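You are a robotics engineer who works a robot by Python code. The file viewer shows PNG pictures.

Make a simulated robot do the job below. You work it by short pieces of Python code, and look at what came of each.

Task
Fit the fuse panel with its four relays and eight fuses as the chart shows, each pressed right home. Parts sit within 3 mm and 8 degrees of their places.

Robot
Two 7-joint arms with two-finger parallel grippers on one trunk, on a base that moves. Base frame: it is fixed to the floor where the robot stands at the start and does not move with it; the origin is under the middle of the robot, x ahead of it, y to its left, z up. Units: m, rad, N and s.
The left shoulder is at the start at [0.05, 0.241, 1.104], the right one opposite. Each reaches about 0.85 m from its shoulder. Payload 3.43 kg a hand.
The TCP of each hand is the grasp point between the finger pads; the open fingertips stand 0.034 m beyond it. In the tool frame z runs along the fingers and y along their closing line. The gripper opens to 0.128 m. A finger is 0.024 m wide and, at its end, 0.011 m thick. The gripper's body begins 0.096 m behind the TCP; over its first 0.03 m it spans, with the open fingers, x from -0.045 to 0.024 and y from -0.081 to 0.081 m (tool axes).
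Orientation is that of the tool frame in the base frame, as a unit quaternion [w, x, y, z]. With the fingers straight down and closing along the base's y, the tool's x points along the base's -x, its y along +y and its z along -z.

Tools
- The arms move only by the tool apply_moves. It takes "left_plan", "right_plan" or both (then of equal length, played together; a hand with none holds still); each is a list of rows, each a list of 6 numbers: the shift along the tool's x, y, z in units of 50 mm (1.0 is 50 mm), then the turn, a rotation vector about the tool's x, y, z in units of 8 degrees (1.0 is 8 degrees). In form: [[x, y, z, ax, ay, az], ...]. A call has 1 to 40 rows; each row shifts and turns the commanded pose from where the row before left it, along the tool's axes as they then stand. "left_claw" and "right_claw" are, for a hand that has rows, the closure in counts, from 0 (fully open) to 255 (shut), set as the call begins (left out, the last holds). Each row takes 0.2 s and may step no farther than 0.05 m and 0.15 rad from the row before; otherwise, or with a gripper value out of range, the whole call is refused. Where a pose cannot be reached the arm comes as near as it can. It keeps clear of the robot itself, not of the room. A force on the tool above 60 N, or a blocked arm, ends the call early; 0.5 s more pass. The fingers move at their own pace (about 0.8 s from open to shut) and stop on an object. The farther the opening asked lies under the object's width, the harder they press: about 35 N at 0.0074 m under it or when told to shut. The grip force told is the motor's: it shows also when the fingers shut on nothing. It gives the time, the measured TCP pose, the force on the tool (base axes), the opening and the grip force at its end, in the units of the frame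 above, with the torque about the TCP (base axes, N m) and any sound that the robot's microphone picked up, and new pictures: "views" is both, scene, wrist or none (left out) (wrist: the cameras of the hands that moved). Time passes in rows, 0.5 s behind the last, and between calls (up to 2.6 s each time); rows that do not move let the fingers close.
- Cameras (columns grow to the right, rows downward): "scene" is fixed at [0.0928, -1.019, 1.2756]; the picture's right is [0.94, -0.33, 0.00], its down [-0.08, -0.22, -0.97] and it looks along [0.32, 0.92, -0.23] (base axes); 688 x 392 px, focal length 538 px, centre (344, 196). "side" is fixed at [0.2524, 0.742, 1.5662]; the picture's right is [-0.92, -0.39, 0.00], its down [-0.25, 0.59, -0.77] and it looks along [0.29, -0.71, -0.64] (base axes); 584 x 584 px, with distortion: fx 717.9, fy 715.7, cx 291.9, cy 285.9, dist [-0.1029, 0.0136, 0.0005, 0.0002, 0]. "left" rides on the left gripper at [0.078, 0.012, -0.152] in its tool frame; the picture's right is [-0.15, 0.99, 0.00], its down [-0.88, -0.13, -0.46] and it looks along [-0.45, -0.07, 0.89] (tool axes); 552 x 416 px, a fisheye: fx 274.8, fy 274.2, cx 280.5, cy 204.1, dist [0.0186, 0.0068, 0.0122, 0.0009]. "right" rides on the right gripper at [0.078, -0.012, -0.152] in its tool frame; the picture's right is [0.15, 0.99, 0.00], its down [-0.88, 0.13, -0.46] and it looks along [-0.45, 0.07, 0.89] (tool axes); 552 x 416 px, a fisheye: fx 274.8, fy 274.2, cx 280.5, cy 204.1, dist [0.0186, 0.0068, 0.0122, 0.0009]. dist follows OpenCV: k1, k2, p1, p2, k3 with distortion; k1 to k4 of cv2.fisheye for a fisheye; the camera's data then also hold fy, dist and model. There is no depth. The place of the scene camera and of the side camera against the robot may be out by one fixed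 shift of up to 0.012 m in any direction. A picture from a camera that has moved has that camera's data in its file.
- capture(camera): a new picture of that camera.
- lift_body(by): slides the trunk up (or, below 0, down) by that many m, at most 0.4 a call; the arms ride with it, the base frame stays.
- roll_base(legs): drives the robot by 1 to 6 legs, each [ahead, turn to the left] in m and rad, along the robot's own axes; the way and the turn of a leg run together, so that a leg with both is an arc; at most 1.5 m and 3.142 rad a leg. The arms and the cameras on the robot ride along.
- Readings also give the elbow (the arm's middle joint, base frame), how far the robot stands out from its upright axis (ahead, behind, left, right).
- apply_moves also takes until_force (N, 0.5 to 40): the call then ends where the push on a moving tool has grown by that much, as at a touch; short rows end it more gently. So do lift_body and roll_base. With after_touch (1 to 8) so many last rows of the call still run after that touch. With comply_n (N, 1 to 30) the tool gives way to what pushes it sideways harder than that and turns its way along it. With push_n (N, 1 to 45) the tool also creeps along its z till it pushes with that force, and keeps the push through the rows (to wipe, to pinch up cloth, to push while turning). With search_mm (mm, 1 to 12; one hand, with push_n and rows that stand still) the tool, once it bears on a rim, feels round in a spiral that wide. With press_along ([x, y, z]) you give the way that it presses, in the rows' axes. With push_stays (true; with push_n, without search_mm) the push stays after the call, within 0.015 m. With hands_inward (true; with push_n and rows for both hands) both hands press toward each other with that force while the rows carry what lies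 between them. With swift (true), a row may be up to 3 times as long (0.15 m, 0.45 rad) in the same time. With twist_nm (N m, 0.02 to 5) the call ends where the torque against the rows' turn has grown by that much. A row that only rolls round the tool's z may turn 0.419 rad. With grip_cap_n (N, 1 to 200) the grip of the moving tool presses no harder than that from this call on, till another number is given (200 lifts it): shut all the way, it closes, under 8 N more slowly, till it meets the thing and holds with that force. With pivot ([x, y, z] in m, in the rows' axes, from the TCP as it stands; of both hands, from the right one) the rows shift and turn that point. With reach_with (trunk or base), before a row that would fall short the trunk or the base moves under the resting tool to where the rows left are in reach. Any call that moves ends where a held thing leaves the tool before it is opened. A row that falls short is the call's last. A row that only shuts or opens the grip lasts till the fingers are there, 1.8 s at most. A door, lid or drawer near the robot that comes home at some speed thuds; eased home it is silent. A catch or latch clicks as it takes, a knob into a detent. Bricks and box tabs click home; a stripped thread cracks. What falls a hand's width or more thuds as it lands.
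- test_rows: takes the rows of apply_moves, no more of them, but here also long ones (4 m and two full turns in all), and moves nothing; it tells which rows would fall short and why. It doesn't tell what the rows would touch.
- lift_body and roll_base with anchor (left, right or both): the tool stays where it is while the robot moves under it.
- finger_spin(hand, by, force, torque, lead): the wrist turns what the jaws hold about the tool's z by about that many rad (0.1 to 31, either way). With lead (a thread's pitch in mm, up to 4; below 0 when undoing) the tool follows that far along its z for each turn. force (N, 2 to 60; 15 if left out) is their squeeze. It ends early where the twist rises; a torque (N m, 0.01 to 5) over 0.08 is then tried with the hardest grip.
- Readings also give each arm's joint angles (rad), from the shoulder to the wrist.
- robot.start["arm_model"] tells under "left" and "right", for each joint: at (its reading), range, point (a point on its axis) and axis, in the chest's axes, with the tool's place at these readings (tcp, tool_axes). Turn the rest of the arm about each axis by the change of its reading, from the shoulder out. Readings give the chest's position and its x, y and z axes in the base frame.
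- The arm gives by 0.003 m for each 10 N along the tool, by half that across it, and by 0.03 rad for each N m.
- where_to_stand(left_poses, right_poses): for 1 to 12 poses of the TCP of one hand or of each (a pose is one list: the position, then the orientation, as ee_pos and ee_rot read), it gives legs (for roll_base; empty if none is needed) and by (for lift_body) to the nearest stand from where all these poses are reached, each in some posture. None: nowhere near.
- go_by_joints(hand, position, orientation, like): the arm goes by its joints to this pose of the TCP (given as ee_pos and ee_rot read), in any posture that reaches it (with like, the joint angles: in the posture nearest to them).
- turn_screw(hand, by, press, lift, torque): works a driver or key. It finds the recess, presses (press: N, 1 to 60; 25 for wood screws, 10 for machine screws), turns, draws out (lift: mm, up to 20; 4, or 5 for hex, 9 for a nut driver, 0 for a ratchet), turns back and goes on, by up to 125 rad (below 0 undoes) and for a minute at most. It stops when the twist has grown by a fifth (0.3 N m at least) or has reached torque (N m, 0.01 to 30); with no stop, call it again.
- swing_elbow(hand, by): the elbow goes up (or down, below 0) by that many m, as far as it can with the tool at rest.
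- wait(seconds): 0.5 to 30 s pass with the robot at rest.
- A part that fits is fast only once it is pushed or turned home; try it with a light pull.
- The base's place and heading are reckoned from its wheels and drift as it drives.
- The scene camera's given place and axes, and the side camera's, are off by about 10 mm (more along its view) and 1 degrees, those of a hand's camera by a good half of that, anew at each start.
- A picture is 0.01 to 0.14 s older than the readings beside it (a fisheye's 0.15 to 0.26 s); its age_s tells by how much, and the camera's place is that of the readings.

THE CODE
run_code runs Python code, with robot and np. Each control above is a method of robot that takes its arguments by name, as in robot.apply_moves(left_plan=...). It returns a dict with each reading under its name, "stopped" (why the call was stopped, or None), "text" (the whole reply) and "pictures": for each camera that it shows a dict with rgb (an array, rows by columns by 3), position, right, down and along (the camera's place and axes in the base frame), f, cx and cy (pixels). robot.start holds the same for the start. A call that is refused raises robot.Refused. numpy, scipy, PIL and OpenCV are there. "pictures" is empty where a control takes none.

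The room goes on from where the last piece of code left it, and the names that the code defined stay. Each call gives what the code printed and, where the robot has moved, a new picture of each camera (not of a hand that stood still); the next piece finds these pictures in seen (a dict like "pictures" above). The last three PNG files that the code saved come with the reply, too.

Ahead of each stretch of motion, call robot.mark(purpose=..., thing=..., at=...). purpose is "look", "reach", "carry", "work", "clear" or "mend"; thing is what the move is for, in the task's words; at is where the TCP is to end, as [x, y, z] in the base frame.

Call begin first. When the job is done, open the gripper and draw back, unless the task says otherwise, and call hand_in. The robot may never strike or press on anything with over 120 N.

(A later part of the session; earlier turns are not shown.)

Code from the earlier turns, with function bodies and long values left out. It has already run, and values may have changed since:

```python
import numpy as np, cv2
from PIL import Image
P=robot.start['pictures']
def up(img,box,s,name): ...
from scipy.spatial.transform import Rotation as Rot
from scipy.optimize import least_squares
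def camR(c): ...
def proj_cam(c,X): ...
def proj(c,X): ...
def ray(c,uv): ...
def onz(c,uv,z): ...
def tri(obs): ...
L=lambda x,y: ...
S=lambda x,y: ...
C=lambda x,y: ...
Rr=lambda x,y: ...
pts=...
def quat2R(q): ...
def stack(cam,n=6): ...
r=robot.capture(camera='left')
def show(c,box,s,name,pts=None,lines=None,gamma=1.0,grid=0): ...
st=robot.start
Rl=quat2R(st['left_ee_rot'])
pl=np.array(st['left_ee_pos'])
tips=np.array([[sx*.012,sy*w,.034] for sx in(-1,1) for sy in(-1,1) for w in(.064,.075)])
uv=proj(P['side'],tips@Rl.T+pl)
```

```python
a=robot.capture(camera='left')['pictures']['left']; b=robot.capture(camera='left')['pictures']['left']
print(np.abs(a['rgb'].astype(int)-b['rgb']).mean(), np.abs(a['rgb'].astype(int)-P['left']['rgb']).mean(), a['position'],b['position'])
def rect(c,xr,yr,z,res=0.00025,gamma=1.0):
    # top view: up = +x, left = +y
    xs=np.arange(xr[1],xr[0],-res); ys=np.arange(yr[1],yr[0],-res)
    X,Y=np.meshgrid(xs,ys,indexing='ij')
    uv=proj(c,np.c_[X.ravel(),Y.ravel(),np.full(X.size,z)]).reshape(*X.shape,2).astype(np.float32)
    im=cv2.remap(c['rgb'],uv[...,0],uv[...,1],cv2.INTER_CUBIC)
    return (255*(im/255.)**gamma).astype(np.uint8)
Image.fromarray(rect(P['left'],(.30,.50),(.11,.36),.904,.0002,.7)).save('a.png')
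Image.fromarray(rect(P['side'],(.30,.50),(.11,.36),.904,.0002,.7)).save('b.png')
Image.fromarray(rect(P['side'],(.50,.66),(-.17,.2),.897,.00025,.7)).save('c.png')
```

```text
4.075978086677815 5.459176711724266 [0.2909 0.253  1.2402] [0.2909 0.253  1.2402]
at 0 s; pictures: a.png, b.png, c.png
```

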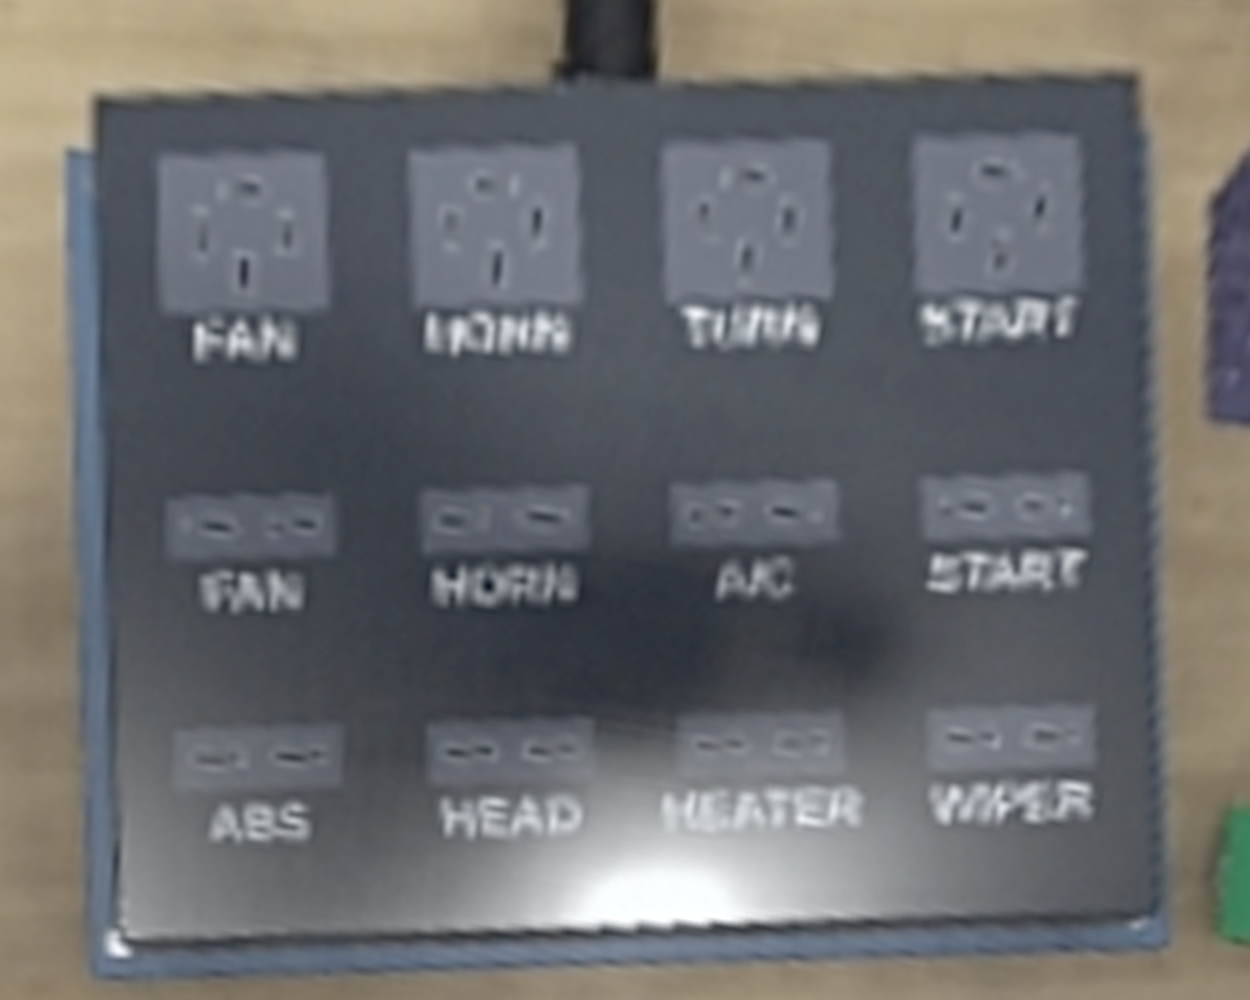

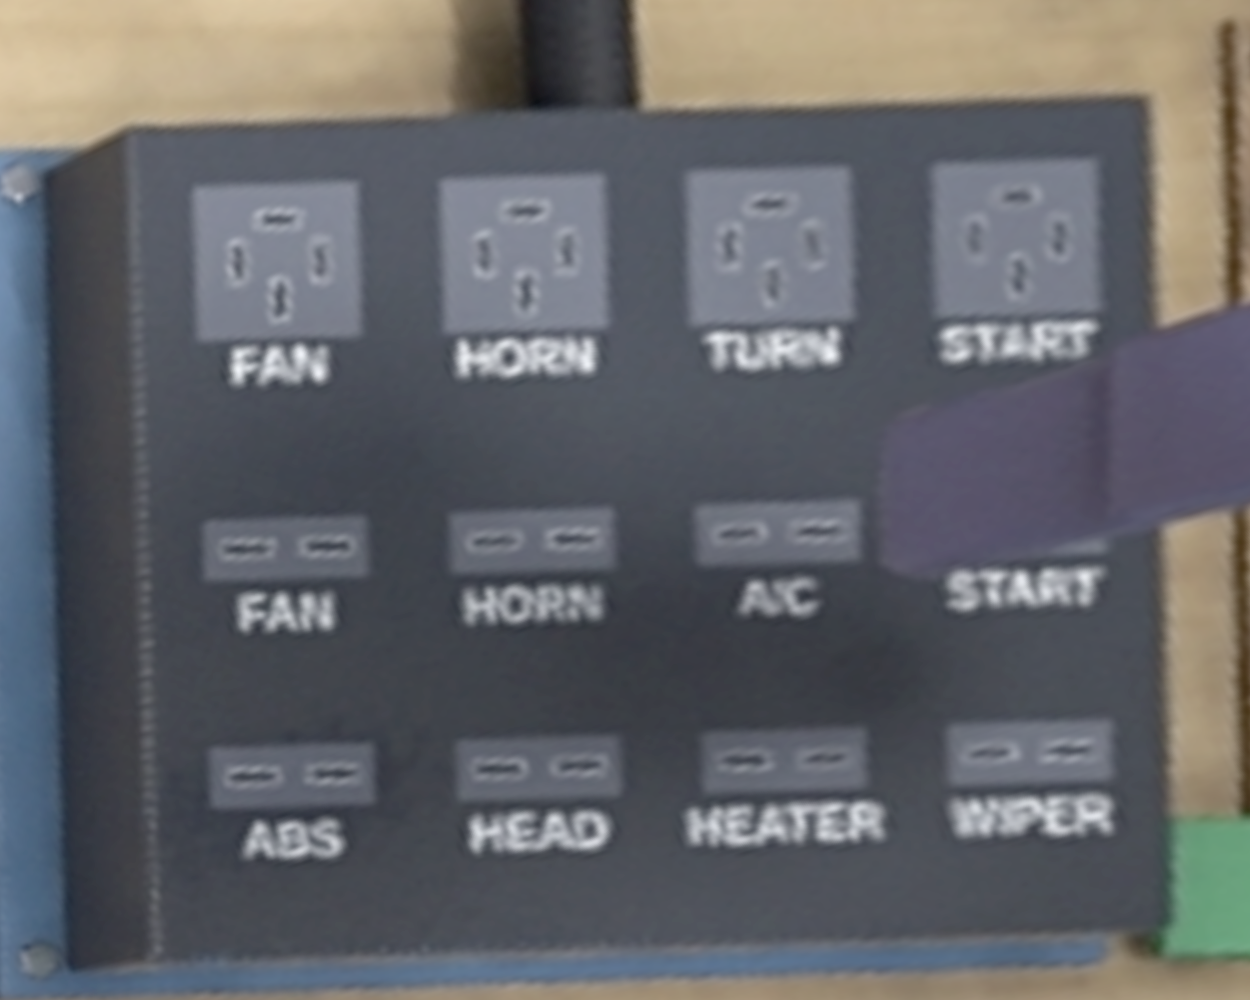

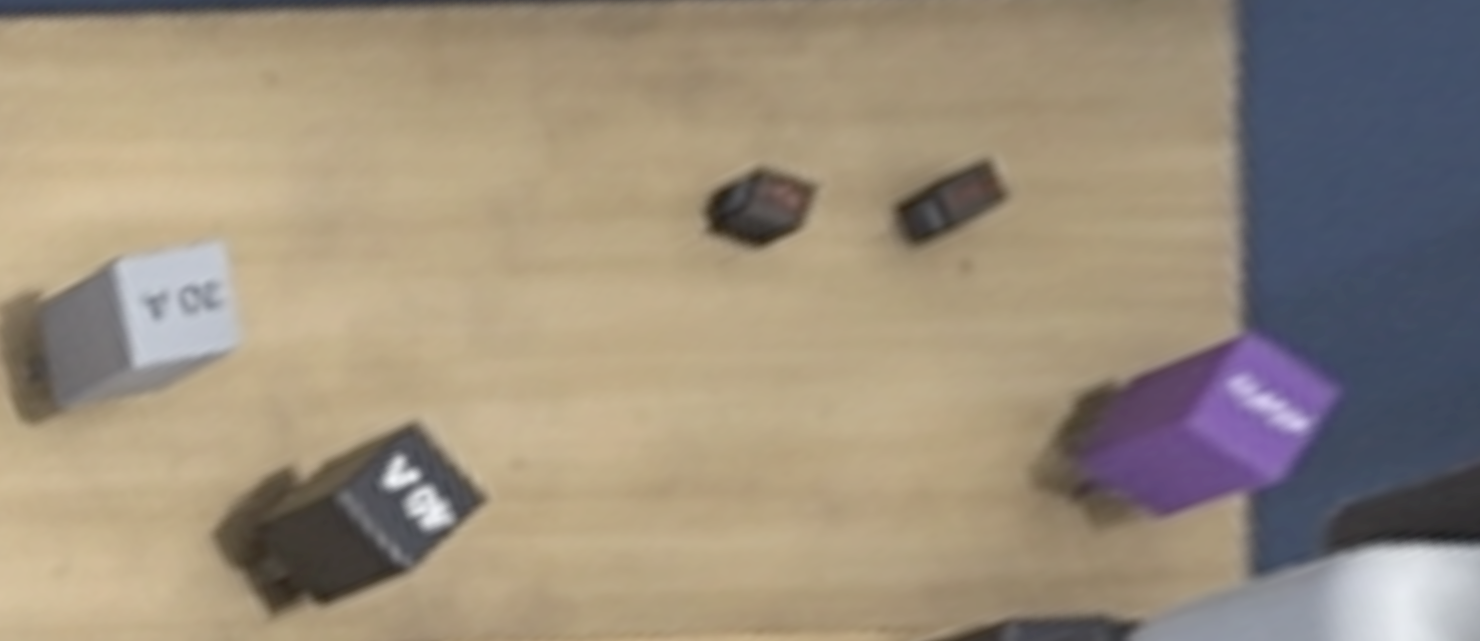

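```python
lib=r'''
from scipy.special import erf
def Rz(a): 
    c,s=np.cos(a),np.sin(a); return np.array([[c,-s,0],[s,c,0],[0,0,1.]])
def rv(v): return Rot.from_rotvec(v).as_matrix()
ROWS=[0,-.058,-.104]; COLS=[.075,.025,-.025,-.075]
def sock_local(i,j,rows=None): return np.array([(rows or ROWS)[i],COLS[j],0.])
def bil(img,uv):
    uv=uv.astype(np.float32)
    return cv2.remap(img,uv[...,0],uv[...,1],cv2.INTER_LINEAR)
def meas_sock(c,pan,i,j,dbg=False,rng=.004):
    """fit the socket's light patch directly to the pixels; returns pixel of its centre"""
    R=Rz(pan[3]); C0=pan[:3]+R@sock_local(i,j)
    hx,hy=((.0157,.0167) if i==0 else (.0062,.0167))
    g=c['rgb'].astype(float).mean(2); off=np.zeros(2)
    # coarse search
    res=.0004; xs=np.arange(-hx-.002-rng,hx+.002+rng,res); ys=np.arange(-hy-.003-rng,hy+.003+rng,res)
    X,Y=np.meshgrid(xs,ys,indexing='ij'); W=C0+np.c_[X.ravel(),Y.ravel(),0*X.ravel()]@R.T
    Xc=(W-c['position'])@camR(c)
    if Xc[:,2].min()<.02: return None
    uv=proj(c,W).reshape(*X.shape,2)
    if uv.min()<1 or uv[...,0].max()>g.shape[1]-2 or uv[...,1].max()>g.shape[0]-2: return None
    im=bil(g.astype(np.float32),uv); n=int(round(rng/res))
    T=((abs(X)<hx)&(abs(Y)<hy)).astype(np.float32)[n:-n,n:-n]
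    im=np.minimum(im,np.median(im[(abs(X)<hx)&(abs(Y)<hy)])+8).astype(np.float32)
    cc=cv2.matchTemplate(im,T,cv2.TM_CCOEFF_NORMED); k=np.unravel_index(cc.argmax(),cc.shape); off=(np.array(k)-n)*res
    u0,v0=uv.reshape(-1,2).min(0).astype(int); u1,v1=uv.reshape(-1,2).max(0).astype(int)+1
    U,V=np.meshgrid(np.arange(u0,u1),np.arange(v0,v1)); px=np.c_[U.ravel(),V.ravel()]
    Q=((onz(c,px,pan[2])-C0)@R)[:,:2]; val=g[px[:,1],px[:,0]]
    mmpx=np.linalg.norm(C0-c['position'])/c['f']
    for it in range(2):
        q=Q-off
        m=(q[:,0]<hx+.0028)&(q[:,0]>-hx-(.0009 if i==0 else .002))&(abs(q[:,1])<hy+.0032)
        m&=~((abs(q[:,0])<hx-.003)&(abs(q[:,1])<hy-.0027))
        if m.sum()<30: return None
        Qm=Q[m]; vm=val[m]
        def f(p,full=False):
            s=abs(p[2])*mmpx+1e-5; x=Qm[:,0]-p[0]*1e-3; y=Qm[:,1]-p[1]*1e-3
            b=.25*(erf((hx-x)/s)+erf((hx+x)/s))*(erf((hy-y)/s)+erf((hy+y)/s))
            A=np.c_[b,np.ones(len(b)),x*50,y*50]; w=np.linalg.lstsq(A,vm,rcond=None)[0]
            return w if full else A@w-vm
        s=least_squares(f,[off[0]*1e3,off[1]*1e3,.7],loss='soft_l1',f_scale=4); off=s.x[:2]*1e-3
    w=f(s.x,True); rms=np.sqrt(np.mean(f(s.x)**2))
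    if dbg: print(i,j,off*1e3,s.x[2].round(2),w[0].round(1),rms.round(1),cc.max().round(2))
    if w[0]<8 or rms>.36*w[0] or abs(off).max()>rng+.001 or cc.max()<.55: return None
    return proj(c,C0+R@np.r_[off,0])[0]
def meas_panel(c,pan,skip=(),dbg=False,rng=.004):
    o={}
    for i in range(3):
        for j in range(4):
            if (i,j) in skip: continue
            u=meas_sock(c,pan,i,j,dbg,rng)
            if u is not None: o[('s',i,j)]=u
    return o
'''
exec(lib)
def stack(cam,n=5):
    ims=[robot.capture(camera=cam)['pictures'][cam] for i in range(n)]
    c=dict(ims[-1]); c['rgb']=np.clip(np.round(np.mean([i['rgb'].astype(float) for i in ims],0)),0,255).astype(np.uint8); return c
S0={k:stack(k) for k in ('left','right','side','scene')}
panL=np.array([.4555,.236,.904,np.radians(1.5)]); panS=np.array([.450,.2305,.904,np.radians(1.5)])
oL=meas_panel(S0['left'],panL,dbg=True); oS=meas_panel(S0['side'],panS,dbg=True)
print(len(oL),len(oS))
show(S0['left'],(170,60,380,240),6,'a.png',pts=list(oL.values()),gamma=.7)
show(S0['right'],(20,140,220,340),6,'b.png',gamma=.7)
show(S0['right'],(320,140,520,340),6,'c.png',gamma=.7)
```

```text
0 0 [-0.025   0.5525] 0.8 37.9 3.2 0.87
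0 1 [-0.135  -0.0593] 0.93 39.2 3.7 0.86
0 2 [-0.157  -0.3541] 0.86 36.5 3.3 0.84
0 3 [-0.2453 -0.542 ] 0.85 36.7 2.8 0.85
1 0 [-0.8034  0.4122] 0.72 24.3 2.3 0.86
1 1 [-0.7292 -0.2524] 0.83 27.4 2.8 0.86
1 2 [-0.6992 -0.3656] 0.8 27.6 2.6 0.84
1 3 [-0.7679 -0.5215] 0.81 33.1 2.8 0.89
2 0 [-1.0231  0.2471] 0.64 17.4 2.2 0.61
2 1 [-1.0223 -0.6675] 0.75 17.6 7.3 0.49
2 2 [-3.6942 -8.419 ] 0.17 -11.3 14.9 0.39
2 3 [-0.9591 -0.3907] 0.77 26.4 3.0 0.79
0 0 [-0.2972 -0.8789] 0.93 47.4 3.6 0.87
0 1 [-0.091 -0.293] 0.94 49.1 4.3 0.87
0 2 [0.1734 0.511 ] 0.97 47.2 4.0 0.86
0 3 [0.3869 1.3395] 1.0 46.0 4.3 0.85
1 0 [ 0.2932 -1.0406] 0.73 33.2 2.1 0.9
1 1 [ 0.5716 -0.317 ] 0.83 35.7 2.7 0.9
1 2 [0.8568 0.4973] 0.79 38.2 2.8 0.89
1 3 [-2.6902  6.2671] 1.39 -24.9 27.7 0.16
2 0 [ 0.7793 -1.143 ] 0.76 33.4 2.2 0.91
2 1 [ 1.0528 -0.5347] 0.77 30.5 2.2 0.87
2 2 [1.3299 0.356 ] 0.73 30.5 2.9 0.82
2 3 [1.651 1.266] 0.81 39.8 3.2 0.89
10 11
at 0 s; pictures: a.png, b.png, c.png
```

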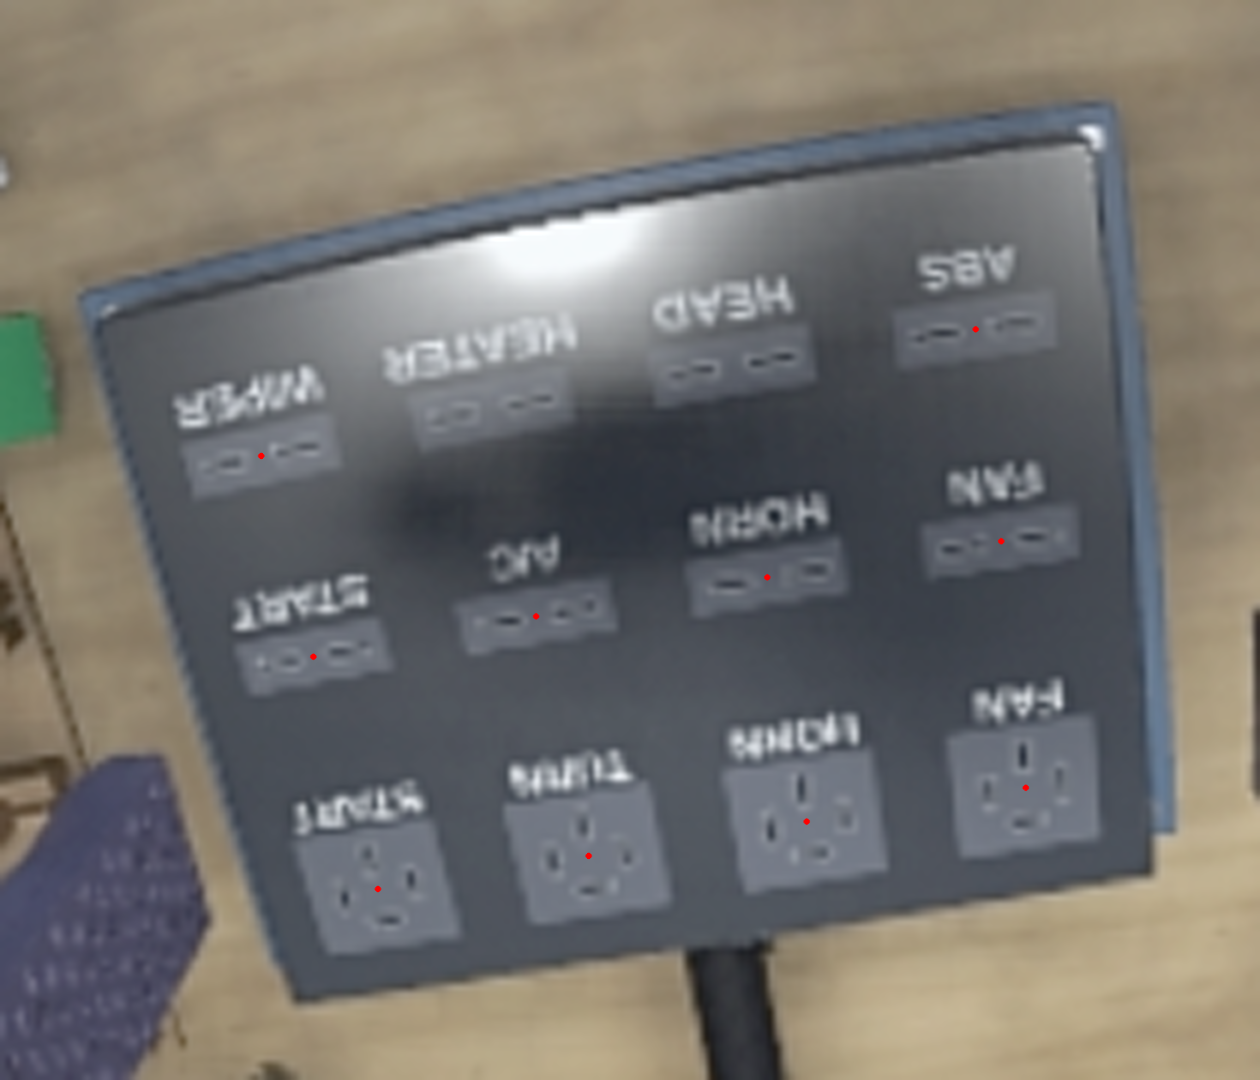

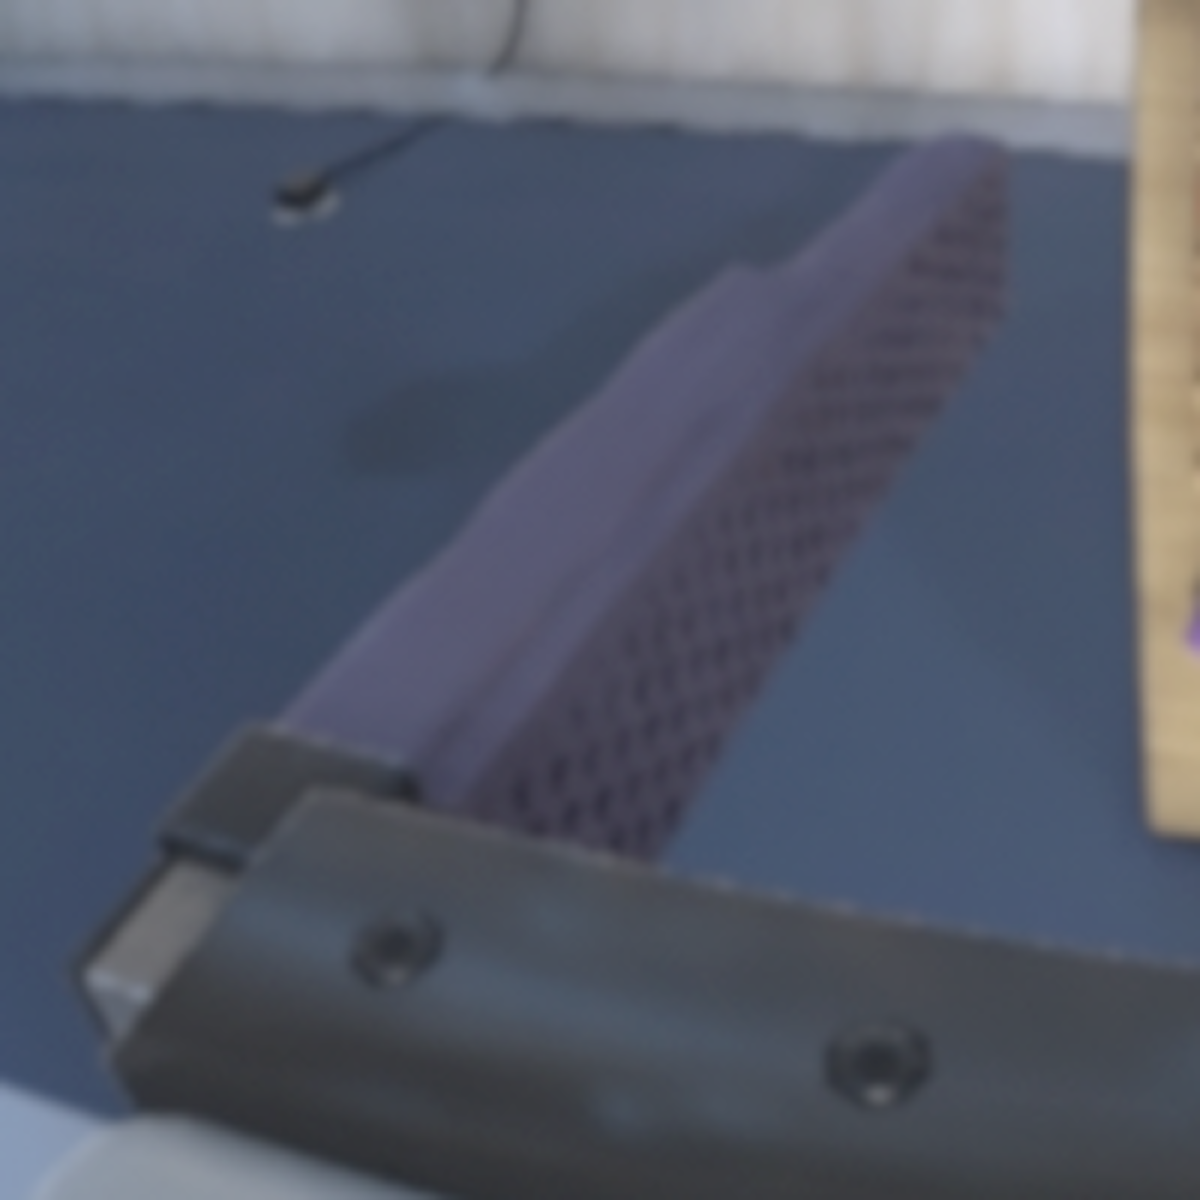

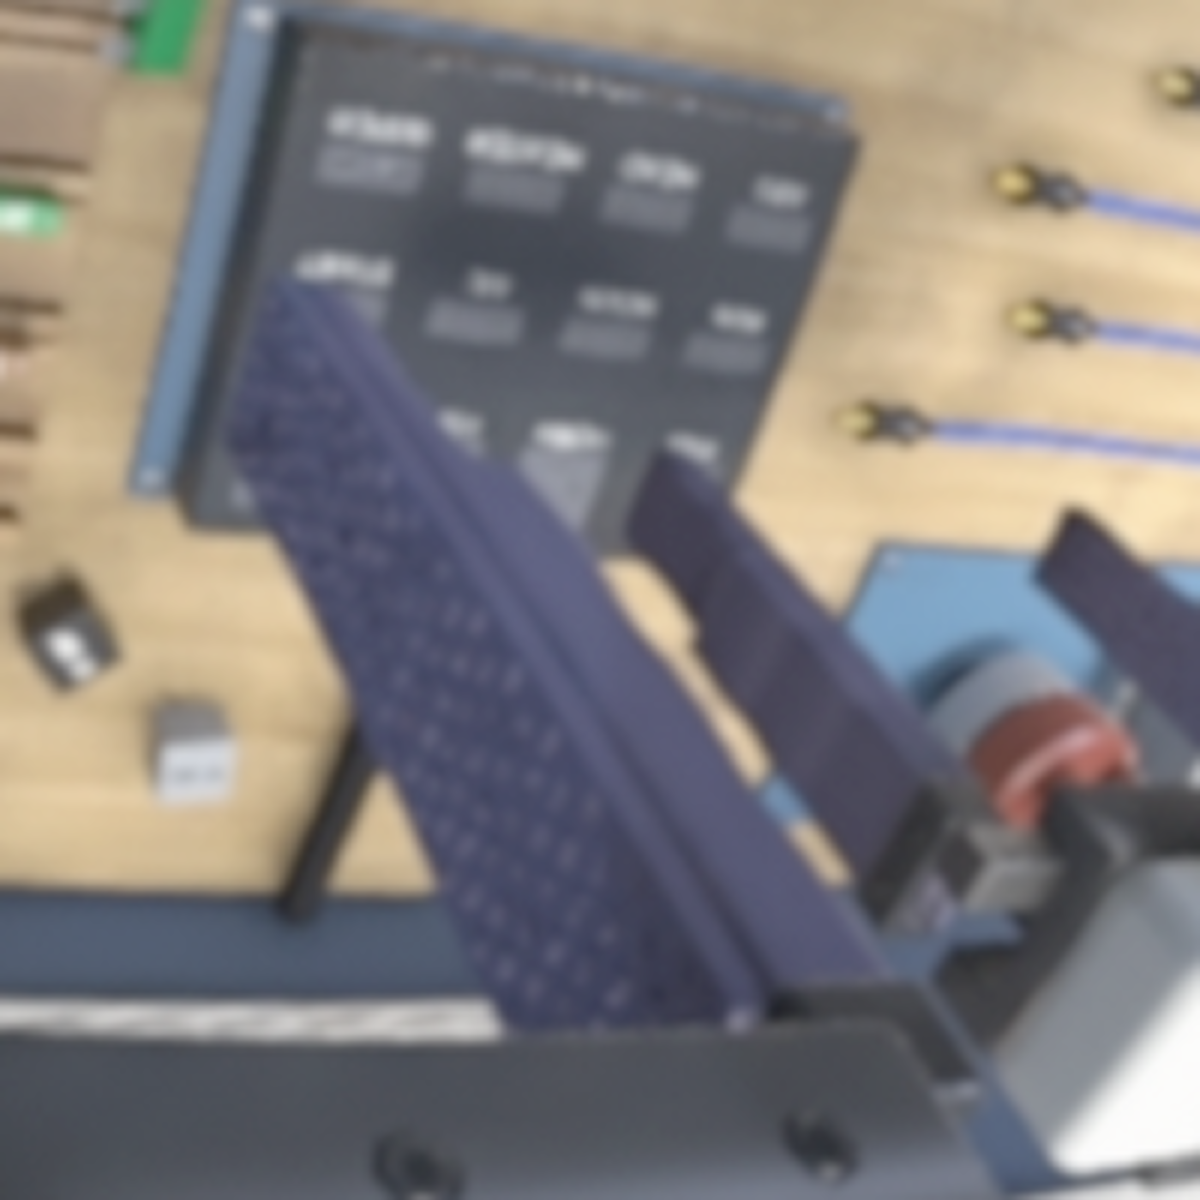

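```python
lib2=r'''
def toolpose(r,h): return np.array(r[h+'_ee_pos'],float),quat2R(r[h+'_ee_rot'])
MOUNT={}
for h,sg in(('left',1),('right',-1)):
    p_,R_=toolpose(robot.start,h); c_=robot.start['pictures'][h]
    MOUNT[h]=(np.array([.078,.012*sg,-.152]),R_.T@camR(c_))
    print(h,R_.T@(c_['position']-p_),MOUNT[h][1].T)
PICS=[]   # dict(cam,c,pose,obs,w)
EST={'pan':np.array([.455,.236,.904,np.radians(1.5)]),'grid':np.array([.05,-.058,-.104]),'fing':np.array([.065,.034]),
     'left':np.zeros(6),'right':np.zeros(6),'side':np.zeros(6),'scene':np.zeros(6)}
PRI={'pan':(EST['pan'].copy(),np.array([.05,.05,.05,.1])),'grid':(EST['grid'].copy(),np.array([.0002,.001,.001])),'fing':(EST['fing'].copy(),np.array([.002,.001])),
     'left':(np.zeros(6),np.array([.004]*3+[.007]*3)),'right':(np.zeros(6),np.array([.004]*3+[.007]*3)),
     'side':(np.zeros(6),np.array([.01]*3+[.012]*3)),'scene':(np.zeros(6),np.array([.01]*3+[.012]*3))}
POSE_SIG=np.array([.0005]*3+[.0015]*3)
def mkcam(c,pos,R):
    d=dict(c); d['position']=pos; d['right'],d['down'],d['along']=R.T; return d
def pic_tool(pc,E=None):
    E=E or EST; d=E.get(('pose',pc['id']),np.zeros(6)); p,R=pc['pose']
    return p+d[:3],rv(d[3:])@R
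def cam_in_tool(h,E=None):
    E=E or EST; d=E[h]; return MOUNT[h][0]+d[:3],rv(d[3:])@MOUNT[h][1]
def pic_cam(pc,E=None):
    E=E or EST; d=E[pc['cam']]
    if pc['pose'] is None: return mkcam(pc['c'],pc['c']['position']+d[:3],rv(d[3:])@pc['R0'])
    p,R=pic_tool(pc,E); t,Rc=cam_in_tool(pc['cam'],E)
    return mkcam(pc['c'],p+R@t,R@Rc)
def addpic(cam,c,r=None):
    pc=dict(id=len(PICS),cam=cam,c=c,pose=toolpose(r,cam) if cam in MOUNT else None,obs={},R0=camR(c),r=r)
    if pc['pose'] is not None:
        EST[('pose',pc['id'])]=np.zeros(6); PRI[('pose',pc['id'])]=(np.zeros(6),POSE_SIG)
    PICS.append(pc); return pc
def sock(i,j,E=None):
    E=E or EST; g=E['grid']; return E['pan'][:3]+Rz(E['pan'][3])@np.array([[0,g[1],g[2]][i],(1.5-j)*g[0],0])
def point(k,pc,E):
    if k[0]=='s': return sock(k[1],k[2],E)
    if k[0]=='p': return E[k]
    if k[0]=='f':  # fingertip corner: ('f',sx,sy,picture id of that hand)
        q=PICS[k[3]]; p,R=pic_tool(q,E); op=q['r'][q['cam']+'_opening']
        return p+R@np.array([k[1]*.012,k[2]*(E['fing'][0]-.064+op/2),E['fing'][1]])
    if k[0]=='b':  # point of a rigid body: ('b',name,x,y,z)
        b=E[('body',k[1])]; return b[:3]+Rz(b[3])@np.array(k[2:5])
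def resid_pic(pc,E):
    if not pc['obs']: return np.zeros(0)
    c=pic_cam(pc,E); X=np.array([point(k,pc,E) for k in pc['obs']]); o=np.array(list(pc['obs'].values()))
    return ((proj_cam(c,(X-c['position'])@np.array([c['right'],c['down'],c['along']]).T)-o[:,:2])/o[:,2:3]).ravel()
def BA(verbose=True,keys=None,pics=None):
    keys=keys or list(EST); pics=pics or [p for p in PICS if p['obs']]
    ix=np.cumsum([0]+[len(EST[k]) for k in keys]); x=np.concatenate([EST[k] for k in keys])
    unp=lambda x:{**EST,**{k:x[ix[n]:ix[n+1]] for n,k in enumerate(keys)}}
    dep=[]
    for pc in pics:
        d={pc['cam'],('pose',pc['id'])}
        for k in pc['obs']:
            d|={'s':{'pan','grid'},'p':{k},'b':{('body',k[1])}}[k[0]] if k[0]!='f' else {'fing',('pose',k[3])}
        dep.append([m for n,k in enumerate(keys) if k in d for m in range(ix[n],ix[n+1])])
    mu=np.concatenate([PRI[k][0] if k in PRI else EST[k] for k in keys]); sg=np.concatenate([PRI[k][1] if k in PRI else np.ones(len(EST[k])) for k in keys])
    for it in range(8):
        H=np.diag(1/sg**2); g=(x-mu)/sg**2
        for pc,d in zip(pics,dep):
            if not d: continue
            r0=resid_pic(pc,unp(x)); J=np.zeros((len(r0),len(d)))
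            for a,m in enumerate(d):
                y=x.copy(); y[m]+=1e-6; J[:,a]=(resid_pic(pc,unp(y))-r0)/1e-6
            w=1/np.maximum(1,abs(r0)/2)
            H[np.ix_(d,d)]+=J.T@(J*w[:,None]); g[d]+=J.T@(r0*w)
        dx=-np.linalg.solve(H,g); x=x+dx
        if abs(dx).max()<1e-5: break
    EST.update({k:v.copy() for k,v in unp(x).items()}); sd=np.sqrt(np.diag(np.linalg.inv(H)))
    SD={k:sd[ix[n]:ix[n+1]] for n,k in enumerate(keys)}
    if verbose:
        for k in keys:
            if verbose==2 or isinstance(k,str): print(k,(EST[k]*1e3).round(1),'+-',(SD[k]*1e3).round(1))
        print('rms',[(pc['id'],pc['cam'][0],float(np.sqrt(np.mean(resid_pic(pc,EST)**2)).round(2))) for pc in pics])
    return SD
'''
exec(lib2)
pL=addpic('left',S0['left'],st); pR=addpic('right',S0['right'],st); pS=addpic('side',S0['side']); pC=addpic('scene',S0['scene'])
byc={id(P['left']):pL,id(P['right']):pR,id(P['side']):pS,id(P['scene']):pC}
for k,u in oL.items(): pL['obs'][k]=np.r_[u,.15]
for k,u in oS.items(): pS['obs'][k]=np.r_[u,.15]
oR=meas_panel(S0['right'],np.array([.4535,.231,.904,np.radians(1.5)]),dbg=True,rng=.007)
for k,u in oR.items(): pR['obs'][k]=np.r_[u,.25]
for n in ['yel','blue','green','g30','r50','grey','blk','pur']:
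    EST[('p',n)]=tri(pts[n])[0]
    for c,u in pts[n]: byc[id(c)]['obs'][('p',n)]=np.r_[u,.7]
more={'tFR':[S(978,268),C(318,985),Rr(64,42)],'tBR':[S(179,85),C(1190,833),Rr(58,1040)],
 'pFR':[L(590,262),S(712,565),C(351,690),Rr(862,388)],'pBR':[L(717,708),S(333,463),C(626,655)],'pFL':[L(1247,140),S(587,968),C(272,602),Rr(1314,468)],'pBL':[L(1289,621),S(146,830),C(523,577)],
 'chTL':[(P['side'],np.array([20+58/3-.5,20+503/3-.5])),C(777,64)],'chBL':[(P['side'],np.array([20+225/3-.5,20+1166/3-.5])),C(772,497)],
 'chTR':[(P['side'],np.array([20+641/3-.5,20+28/3-.5])),C(1133,80)],'chBR':[(P['side'],np.array([20+666/3-.5,20+588/3-.5])),C(1109,659)]}
for n,o in more.items():
    EST[('p',n)]=tri(o)[0]
    for c,u in o: byc[id(c)]['obs'][('p',n)]=np.r_[u,.8]
for k,u in {(1,-1):(196.5,185.5),(-1,-1):(204.7,212.8),(1,1):(378.7,161.5),(-1,1):(378.8,191.5)}.items(): pL['obs'][('f',*k,0)]=np.r_[u,.6]
for k,u in {(1,-1):(188.2,164.5),(-1,-1):(187,193.7),(1,1):(364.8,184.8),(-1,1):(356.8,212.8)}.items(): pR['obs'][('f',*k,1)]=np.r_[u,.8]
pS['obs'][('f',-1,-1,0)]=np.r_[310+476/6-.5,240+400/6-.5,.8]
SD=BA(2)
```

```text
left [ 0.0767  0.0113 -0.1516] [[-0.1497  0.9887 -0.0002]
 [-0.8805 -0.1334 -0.4549]
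 [-0.4498 -0.0679  0.8905]]
right [ 0.0799 -0.0115 -0.1524] [[ 0.1475  0.9891 -0.0015]
 [-0.8799  0.1306 -0.4569]
 [-0.4517  0.0687  0.8895]]
0 0 [-22.9312  -1.3852] 4.07 -57.2 15.4 0.07
0 1 [-675.3507 -345.6381] 815.87 3856683262.7 6.0 0.42
0 2 [-1.2062 -3.6924] 0.0 1.5 4.6 0.1
1 0 [-5.8951 -7.6313] 2.61 43.9 3.2 0.74
1 1 [-4.4678 -7.2065] 2.61 43.6 3.1 0.79
1 2 [-3.767  -6.5307] 1.84 40.6 2.0 0.84
1 3 [-17.5947  -5.9156] 1.93 106.7 7.0 0.31
2 0 [-5.445  -7.7046] 2.41 38.1 3.9 0.73
2 1 [-5.0094 -8.0455] 3.23 47.6 5.2 0.68
2 2 [-4.0465 -6.9898] 1.74 34.7 0.8 0.61
2 3 [-2.4108 -6.2773] 3.41 62.7 6.3 0.67
pan [452.3 229.8 899.   31.4] +- [1.  0.7 1.7 2.5]
grid [  50.1  -58.  -104.1] +- [0.1 0.2 0.3]
fing [65.8 33.4] +- [0.5 1. ]
left [-0.8 -4.7  6.8  8.4  4.5 -3.9] +- [0.9 0.8 1.6 3.2 3.5 2.6]
right [ 3.7  3.3  2.2 -4.3 -1.7  9.7] +- [1.  0.7 1.7 2.7 3.4 2.6]
side [ 4.1  8.8  1.5 -5.   5.6 -1.1] +- [2.2 2.  2.8 2.7 2.1 2.6]
scene [-2.2 -5.6 -5.7 13.4 11.2  8.4] +- [4.6 4.8 5.2 3.9 5.  3.7]
('pose', 0) [-0.   0.   0.1 -0.1  0.2 -0.5] +- [0.5 0.5 0.5 1.5 1.5 1.4]
('pose', 1) [ 0.  -0.  -0.1 -0.3 -0.2  0.4] +- [0.5 0.5 0.5 1.5 1.5 1.4]
('p', 'yel') [261.6  79.6 871.4] +- [1.1 1.  2. ]
('p', 'blue') [276.8 -67.9 871.6] +- [1.2 1.2 2.1]
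('p', 'green') [325.1  86.5 875.3] +- [1.1 1.1 2.2]
('p', 'g30') [382.1  45.9 902.7] +- [1.1 1.  2. ]
('p', 'r50') [383.7  -6.3 902.6] +- [1.2 1.1 2. ]
('p', 'grey') [584.  159.4 899.6] +- [1.5 1.2 2.1]
('p', 'blk') [536.9  99.8 898.3] +- [1.4 1.2 2. ]
('p', 'pur') [ 559.3 -114.8  899.3] +- [1.7 1.6 2.2]
('p', 'tFR') [ 240.8 -165.4  860.7] +- [1.5 1.6 2.4]
('p', 'tBR') [ 686.9 -151.9  861.3] +- [2.1 1.9 2.5]
('p', 'pFR') [317.2 123.6 898.4] +- [1.1 1.  2. ]
('p', 'pBR') [483.8 127.4 897.4] +- [1.4 1.4 2.2]
('p', 'pFL') [310.4 327.6 898.7] +- [1.1 1.  2. ]
('p', 'pBL') [477.7 333.7 897.1] +- [1.4 1.2 2.2]
('p', 'chTL') [ 668.5  339.5 1230.8] +- [2.5 2.5 2.4]
('p', 'chBL') [667.8 341.5 933.6] +- [2.1 1.9 2.8]
('p', 'chTR') [ 682.6  -78.7 1231. ] +- [2.1 3.2 2.2]
('p', 'chBR') [681.9 -79.  932.9] +- [2.  2.3 2.4]
rms [(0, 'l', 0.57), (1, 'r', 0.61), (2, 's', 0.43), (3, 's', 0.44)]
at 0 s; pictures: none, as the robot has not moved
```

```python
lib3=r'''
def box_edges(cpos,C,R,h):
    """visible edges of a box (centre C, axes R, half sizes h) as pairs of local points, with silhouette flag"""
    e=(cpos-C)@R; out=[]
    for a in range(3):
        b,c=[k for k in range(3) if k!=a]
        for sb in(-1,1):
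            for sc in(-1,1):
                v1=e[b]*sb>h[b]; v2=e[c]*sc>h[c]
                if v1 or v2:
                    p=np.zeros(3); p[b]=sb; p[c]=sc; q=p.copy(); p[a]=-1; q[a]=1
                    out.append((p,q,v1!=v2))
    return out
def box_lines(c,C,R,h):
    return [proj(c,C+(np.linspace(p,q,5)*h)@R.T) for p,q,s in box_edges(c['position'],C,R,h)]
def edge_search(c,C,R,h,rng,sel=None,occl=None,thr=4,step=1.5):
    img=c.get('_f')
    if img is None: img=c['_f']=cv2.GaussianBlur((255*(c['rgb']/255.)**.8).astype(np.float32),(0,0),.5)
    M=[]
    for p,q,sil in box_edges(c['position'],C,R,h):
        if sel and not sel(p,q,sil): continue
        uv=proj(c,C+(np.array([p,q])*h)@R.T); Ln=np.linalg.norm(uv[1]-uv[0]); n=int(Ln/step)
        if Ln<4: continue
        m=min(.3,1.8/Ln)
        for t in np.linspace(m,1-m,max(n,2)):
            l=p+(q-p)*t; X=C+R@(l*h)
            if occl and occl(X): continue
            u=proj(c,np.array([X,X+R@((q-p)*h)*.01])); d=u[1]-u[0]; d/=np.linalg.norm(d); nn=np.array([-d[1],d[0]])
            ts=np.arange(-rng-1,rng+1.01,.125)
            pr=np.mean([cv2.remap(img,*((u[0]+k*d+ts[:,None]*nn)[None].astype(np.float32).transpose(2,0,1)),cv2.INTER_CUBIC)[0] for k in(-.7,0,.7)],0)
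            gr=np.linalg.norm(pr[8:]-pr[:-8],axis=1); tt=ts[4:-4]
            k=(gr*np.exp(-(tt/(1.5*rng))**2)).argmax()
            while 0<k<len(gr)-1 and max(gr[k-1],gr[k+1])>gr[k]: k+=1 if gr[k+1]>gr[k-1] else -1
            if k<2 or k>len(gr)-3 or gr[k]<thr: continue
            a=max(0,k-5); b=min(len(gr),k+6); w=np.maximum(gr[a:b]-.7*gr[k],0); t0=(w*tt[a:b]).sum()/w.sum()
            M.append((l,u[0]+t0*nn,nn,min(1,gr[k]/20)))
    return M
def fit_box(cams,model,x0,sig,rngs=(3,2,1.3,1.3),sel=None,occl=None,verbose=True):
    """model(x)->(C,R,h); x0 prior mean, sig prior sd"""
    x0=np.array(x0,float); sig=np.array(sig,float); x=x0.copy()
    for rng in rngs:
        Ms=[edge_search(c,*model(x),rng,sel,(lambda X,c=c:occl(c,X)) if occl else None) for c in cams]
        A=[[np.array([m[k] for m in M]) for k in range(4)] for M in Ms]
        def f(y):
            C,R,h=model(x0+y*sig); o=[y]
            for c,(l,u,n,w) in zip(cams,A):
                if len(l): o.append(((proj(c,C+(l*h)@R.T)-u)*n).sum(1)*w/.4)
            return np.concatenate(o)
        s=least_squares(f,(x-x0)/sig,loss='soft_l1'); x=x0+s.x*sig
    sd=np.sqrt(np.diag(np.linalg.inv(s.jac.T@s.jac)))*sig
    if verbose: print('fit',(x*1e3).round(1),'sd',(sd*1e3).round(1),'n',[len(M) for M in Ms],'rms px',(np.sqrt(np.mean(s.fun[len(x):]**2))*.4).round(2))
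    return x
def upright(x):  # x,y,ztop,yaw,dx,dy,dz
    return np.array([x[0],x[1],x[2]-x[6]/2]),Rz(x[3]),np.array(x[4:7])/2
def crop(c,X,half,s,lines=None,pts=None,gamma=.7):
    u=proj(c,X)[0].round().astype(int); x0,y0=u-half
    img=cv2.copyMakeBorder(c['rgb'],200,200,200,200,cv2.BORDER_CONSTANT)[y0+200:y0+200+2*half,x0+200:x0+200+2*half]
    im=cv2.resize((255*(img/255.)**gamma).astype(np.uint8),None,fx=s,fy=s,interpolation=cv2.INTER_CUBIC)
    T=lambda p:(int(round(((p[0]-x0+.5)*s-.5)*16)),int(round(((p[1]-y0+.5)*s-.5)*16)))
    for l in (lines or []):
        for a,b in zip(l[:-1],l[1:]): cv2.line(im,T(a),T(b),(0,255,255),1,cv2.LINE_AA,4)
    for p in (pts if pts is not None else []): cv2.circle(im,T(p),30,(255,0,0),-1,cv2.LINE_AA,4)
    return im
def save(rows,name): Image.fromarray(np.vstack([np.hstack(r) for r in rows])).save(name)
'''
exec(lib3)
cL,cR,cS,cC=[pic_cam(p) for p in PICS[:4]]
REL={}; rows=[]
for n,yaw,cams in(('grey',10,[cL,cS]),('blk',42,[cL,cS]),('pur',-32,[cS,cR])):
    X=EST[('p',n)]
    x=fit_box(cams,upright,[*X,np.radians(yaw),.028,.028,.025],[.002,.002,.002,.1,.002,.002,.002]); REL[n]=x
    rows.append([crop(c,X-[0,0,.015],25,7,box_lines(c,*upright(x))) for c in (cL,cS,cR,cC)])
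save(rows,'a.png')
```

```text
fit [584.4 159.7 898.8 173.7  27.2  27.6  23.4] sd [0.2 0.2 0.3 8.3 0.2 0.2 0.3] n [70, 93] rms px 0.37
fit [537.   99.8 897.2 744.7  27.5  27.6  22.6] sd [0.2 0.2 0.3 8.  0.2 0.2 0.3] n [67, 80] rms px 0.34
fit [ 559.  -113.5  898.5 -600.2   27.6   26.8   23.7] sd [ 0.2  0.2  0.3 13.4  0.3  0.3  0.4] n [74, 54] rms px 0.29
at 0 s; pictures: a.png
```

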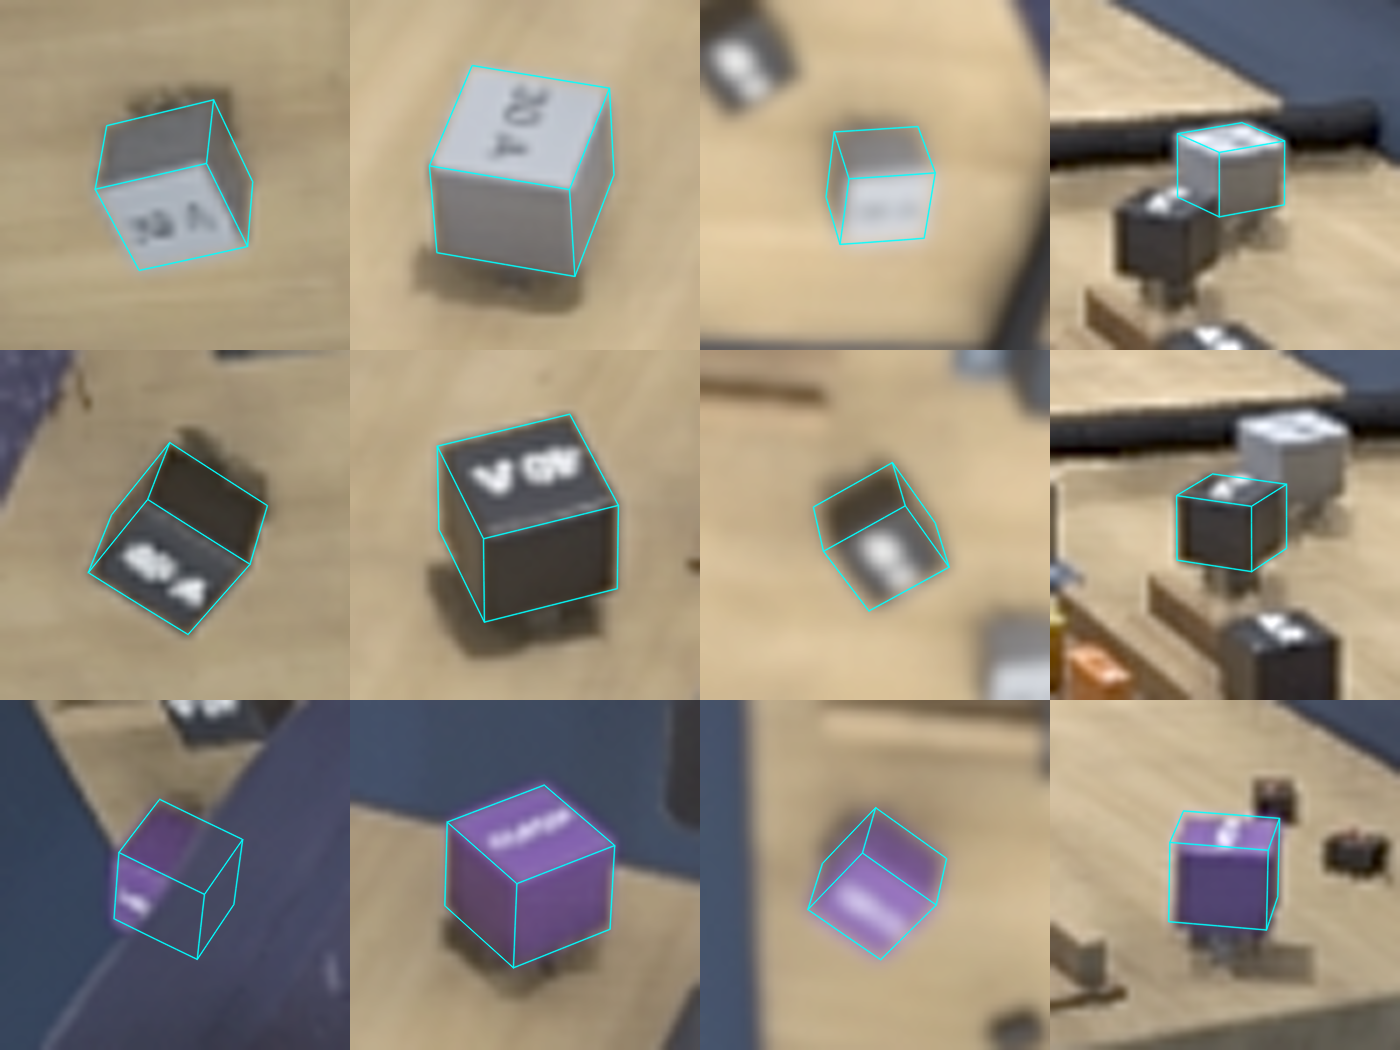

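```python
lib4=r'''
D2R=np.pi/180
def Rdown(yaw): return Rz(yaw)@np.diag([-1.,1,-1])
def R2q(R):
    q=Rot.from_matrix(R).as_quat(); return [q[3],q[0],q[1],q[2]]
def yaw_of(R): return np.arctan2(-R[0,1],R[1,1])
def rows_from(poses):
    out=[]
    for (p,R),(q,Q) in zip(poses[:-1],poses[1:]):
        out.append([*(R.T@(q-p)/.05),*(Rot.from_matrix(R.T@Q).as_rotvec()/(8*D2R))])
    return [[float(v) for v in r] for r in out]
def curve(p0,vias,blend=.03):
    """polyline with rounded corners, densely sampled"""
    P_=[np.array(p0,float)]+[np.array(v,float) for v in vias]; out=[P_[0]]
    for k in range(1,len(P_)-1):
        a,b,c=P_[k-1],P_[k],P_[k+1]; la,lc=np.linalg.norm(b-a),np.linalg.norm(c-b)
        s=b+(a-b)*min(blend/la,.5); e=b+(c-b)*min(blend/lc,.5)
        out+=list(np.linspace(out[-1],s,30)[1:])
        out+=[(1-t)**2*s+2*t*(1-t)*b+t*t*e for t in np.linspace(0,1,20)[1:]]
    out+=list(np.linspace(out[-1],P_[-1],30)[1:]); return np.array(out)
def path(start,vias,R1=None,dyaw=None,rot=(0,1),v=.035,w=.12,n=None,blend=.03):
    """poses along a flowing path; the turn runs between the fractions rot of its length; dyaw picks the way round"""
    p0,R0=start; R1=R0 if R1 is None else R1
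    C=curve(p0,vias,blend); s=np.r_[0,np.cumsum(np.linalg.norm(np.diff(C,axis=0),axis=1))]; Ltot=max(s[-1],1e-9)
    dy=dyaw or 0.; rest=Rot.from_matrix((Rz(dy)@R0).T@R1).as_rotvec(); ang=np.hypot(dy,np.linalg.norm(rest))
    u=np.linspace(0,1,600); f=np.clip((u-rot[0])/(rot[1]-rot[0]),0,1); f=.5*f+.5*f*f*(3-2*f)
    cost=np.r_[0,np.cumsum(np.maximum(np.diff(u)*Ltot/v,np.diff(f)*ang/w))]
    N=n or max(2,int(np.ceil(cost[-1]))+2)
    st_=np.ones(N); 
    if N>=5: st_[[0,-1]]=.35; st_[[1,-2]]=.75
    elif N>=3: st_[[0,-1]]=.6
    t=np.r_[0,np.cumsum(st_)]/st_.sum(); uu=np.interp(t*cost[-1],cost,u); ff=np.interp(uu,u,f)
    return [(np.array([np.interp(a*Ltot,s,C[:,k]) for k in range(3)]),Rz(dy*b)@R0@rv(rest*b)) for a,b in zip(uu,ff)]
def counts(op): return int(round(np.clip(255*(1-op/.128),0,255)))
NOM={}
for h,sg in(('left',1),('right',-1)):
    r_=np.array([-.1486*sg,.9889,0]); a_=np.array([-.4508,-.0683*sg,.89]); a_/=np.linalg.norm(a_); r_-=a_*(a_@r_); r_/=np.linalg.norm(r_)
    NOM[h]=np.array([r_,np.cross(a_,r_),a_]).T
def campose(c,h):
    R=camR(c)@NOM[h].T; return c['position']-R@MOUNT[h][0],R
def fk(r,h):
    m=robot.start['arm_model'][h]; q=np.array(r[h+'_joint angles'])-m['at']; p=np.array(m['tcp']); R=np.array(m['tool_axes']).T
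    for k in range(6,-1,-1):
        a=np.array(m['axis'][k]); Q=rv(a/np.linalg.norm(a)*q[k]); o=np.array(m['point'][k]); p=o+Q@(p-o); R=Q@R
    u,s,vt=np.linalg.svd(R); return p+r['chest position'],u@vt
def pdiff(a,b): return np.r_[(a[0]-b[0])*1e3,Rot.from_matrix(a[1]@b[1].T).as_rotvec()*1e3].round(1)
'''
exec(lib4)
CMD={}
for h in('left','right'):
    a=toolpose(st,h); b=campose(P[h],h); c=fk(st,h)
    CMD[h]=((a[0]+b[0])/2,Rdown(0)); print(h,pdiff(a,CMD[h]),pdiff(b,CMD[h]),pdiff(c,CMD[h]))
g=REL['grey']
def test(h,plist):
    r=robot.test_rows(**{h+'_plan':rows_from([CMD[h]]+plist)}); print(r['text'])
test('left',[(np.array([g[0],g[1],.975]),Rdown(g[3])),(np.array([g[0],g[1],.915]),Rdown(g[3])),(np.array([.52,.2,1.0]),Rdown(95*D2R)),(sock(0,1)+[0,0,.05],Rdown(181.8*D2R)),
   (np.array([.537,.1,.97]),Rdown(222.7*D2R)),(np.array([.537,.1,.915]),Rdown(222.7*D2R)),(sock(0,0)+[0,0,.05],Rdown(91.8*D2R)),(np.array([.49,-.06,.92]),Rdown(91.8*D2R)),(np.array([.43,-.06,.92]),Rdown(91.8*D2R)),(sock(2,0)+[0,0,.04],Rdown(91.8*D2R))])
print(robot.where_to_stand(left_poses=[[.559,-.1135,.915,*R2q(Rdown(55.6*D2R))]]))
```

```text
left [-0.6  0.3  0.3  0.  -2.   2. ] [ 0.6 -0.3 -0.3  0.9 -0.9  1.2] [ 1.   1.2 -0.4 -0.8 -2.5  1. ]
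right [ 0.9 -0.3 -0.3  2.   0.   0. ] [-0.9  0.3  0.3  3.2 -0.9 -1.3] [ 0.8 -0.9 -0.7  0.7  0.2  1. ]
left hand would fall short: row 1, 2, 3, 5, 6, 7, 8, 9, 10 (row 1: joint 1, 2 at its end (1 is at the shoulder); short by 0.085 m and 0.07 rad; another posture of the arm reaches the last pose; with reach_with the robot looks for a place from which the rows are in reach)
{'stopped': None, 'text': 'legs: [[0.0, -1.107], [0.1677, 0.0], [0.0, 1.107]]\nby: 0.0', 'legs': [[0.0, -1.107], [0.1677, 0.0], [0.0, 1.107]], 'by': 0.0, 'pictures': {}}
at 0 s; pictures: scene, side
```

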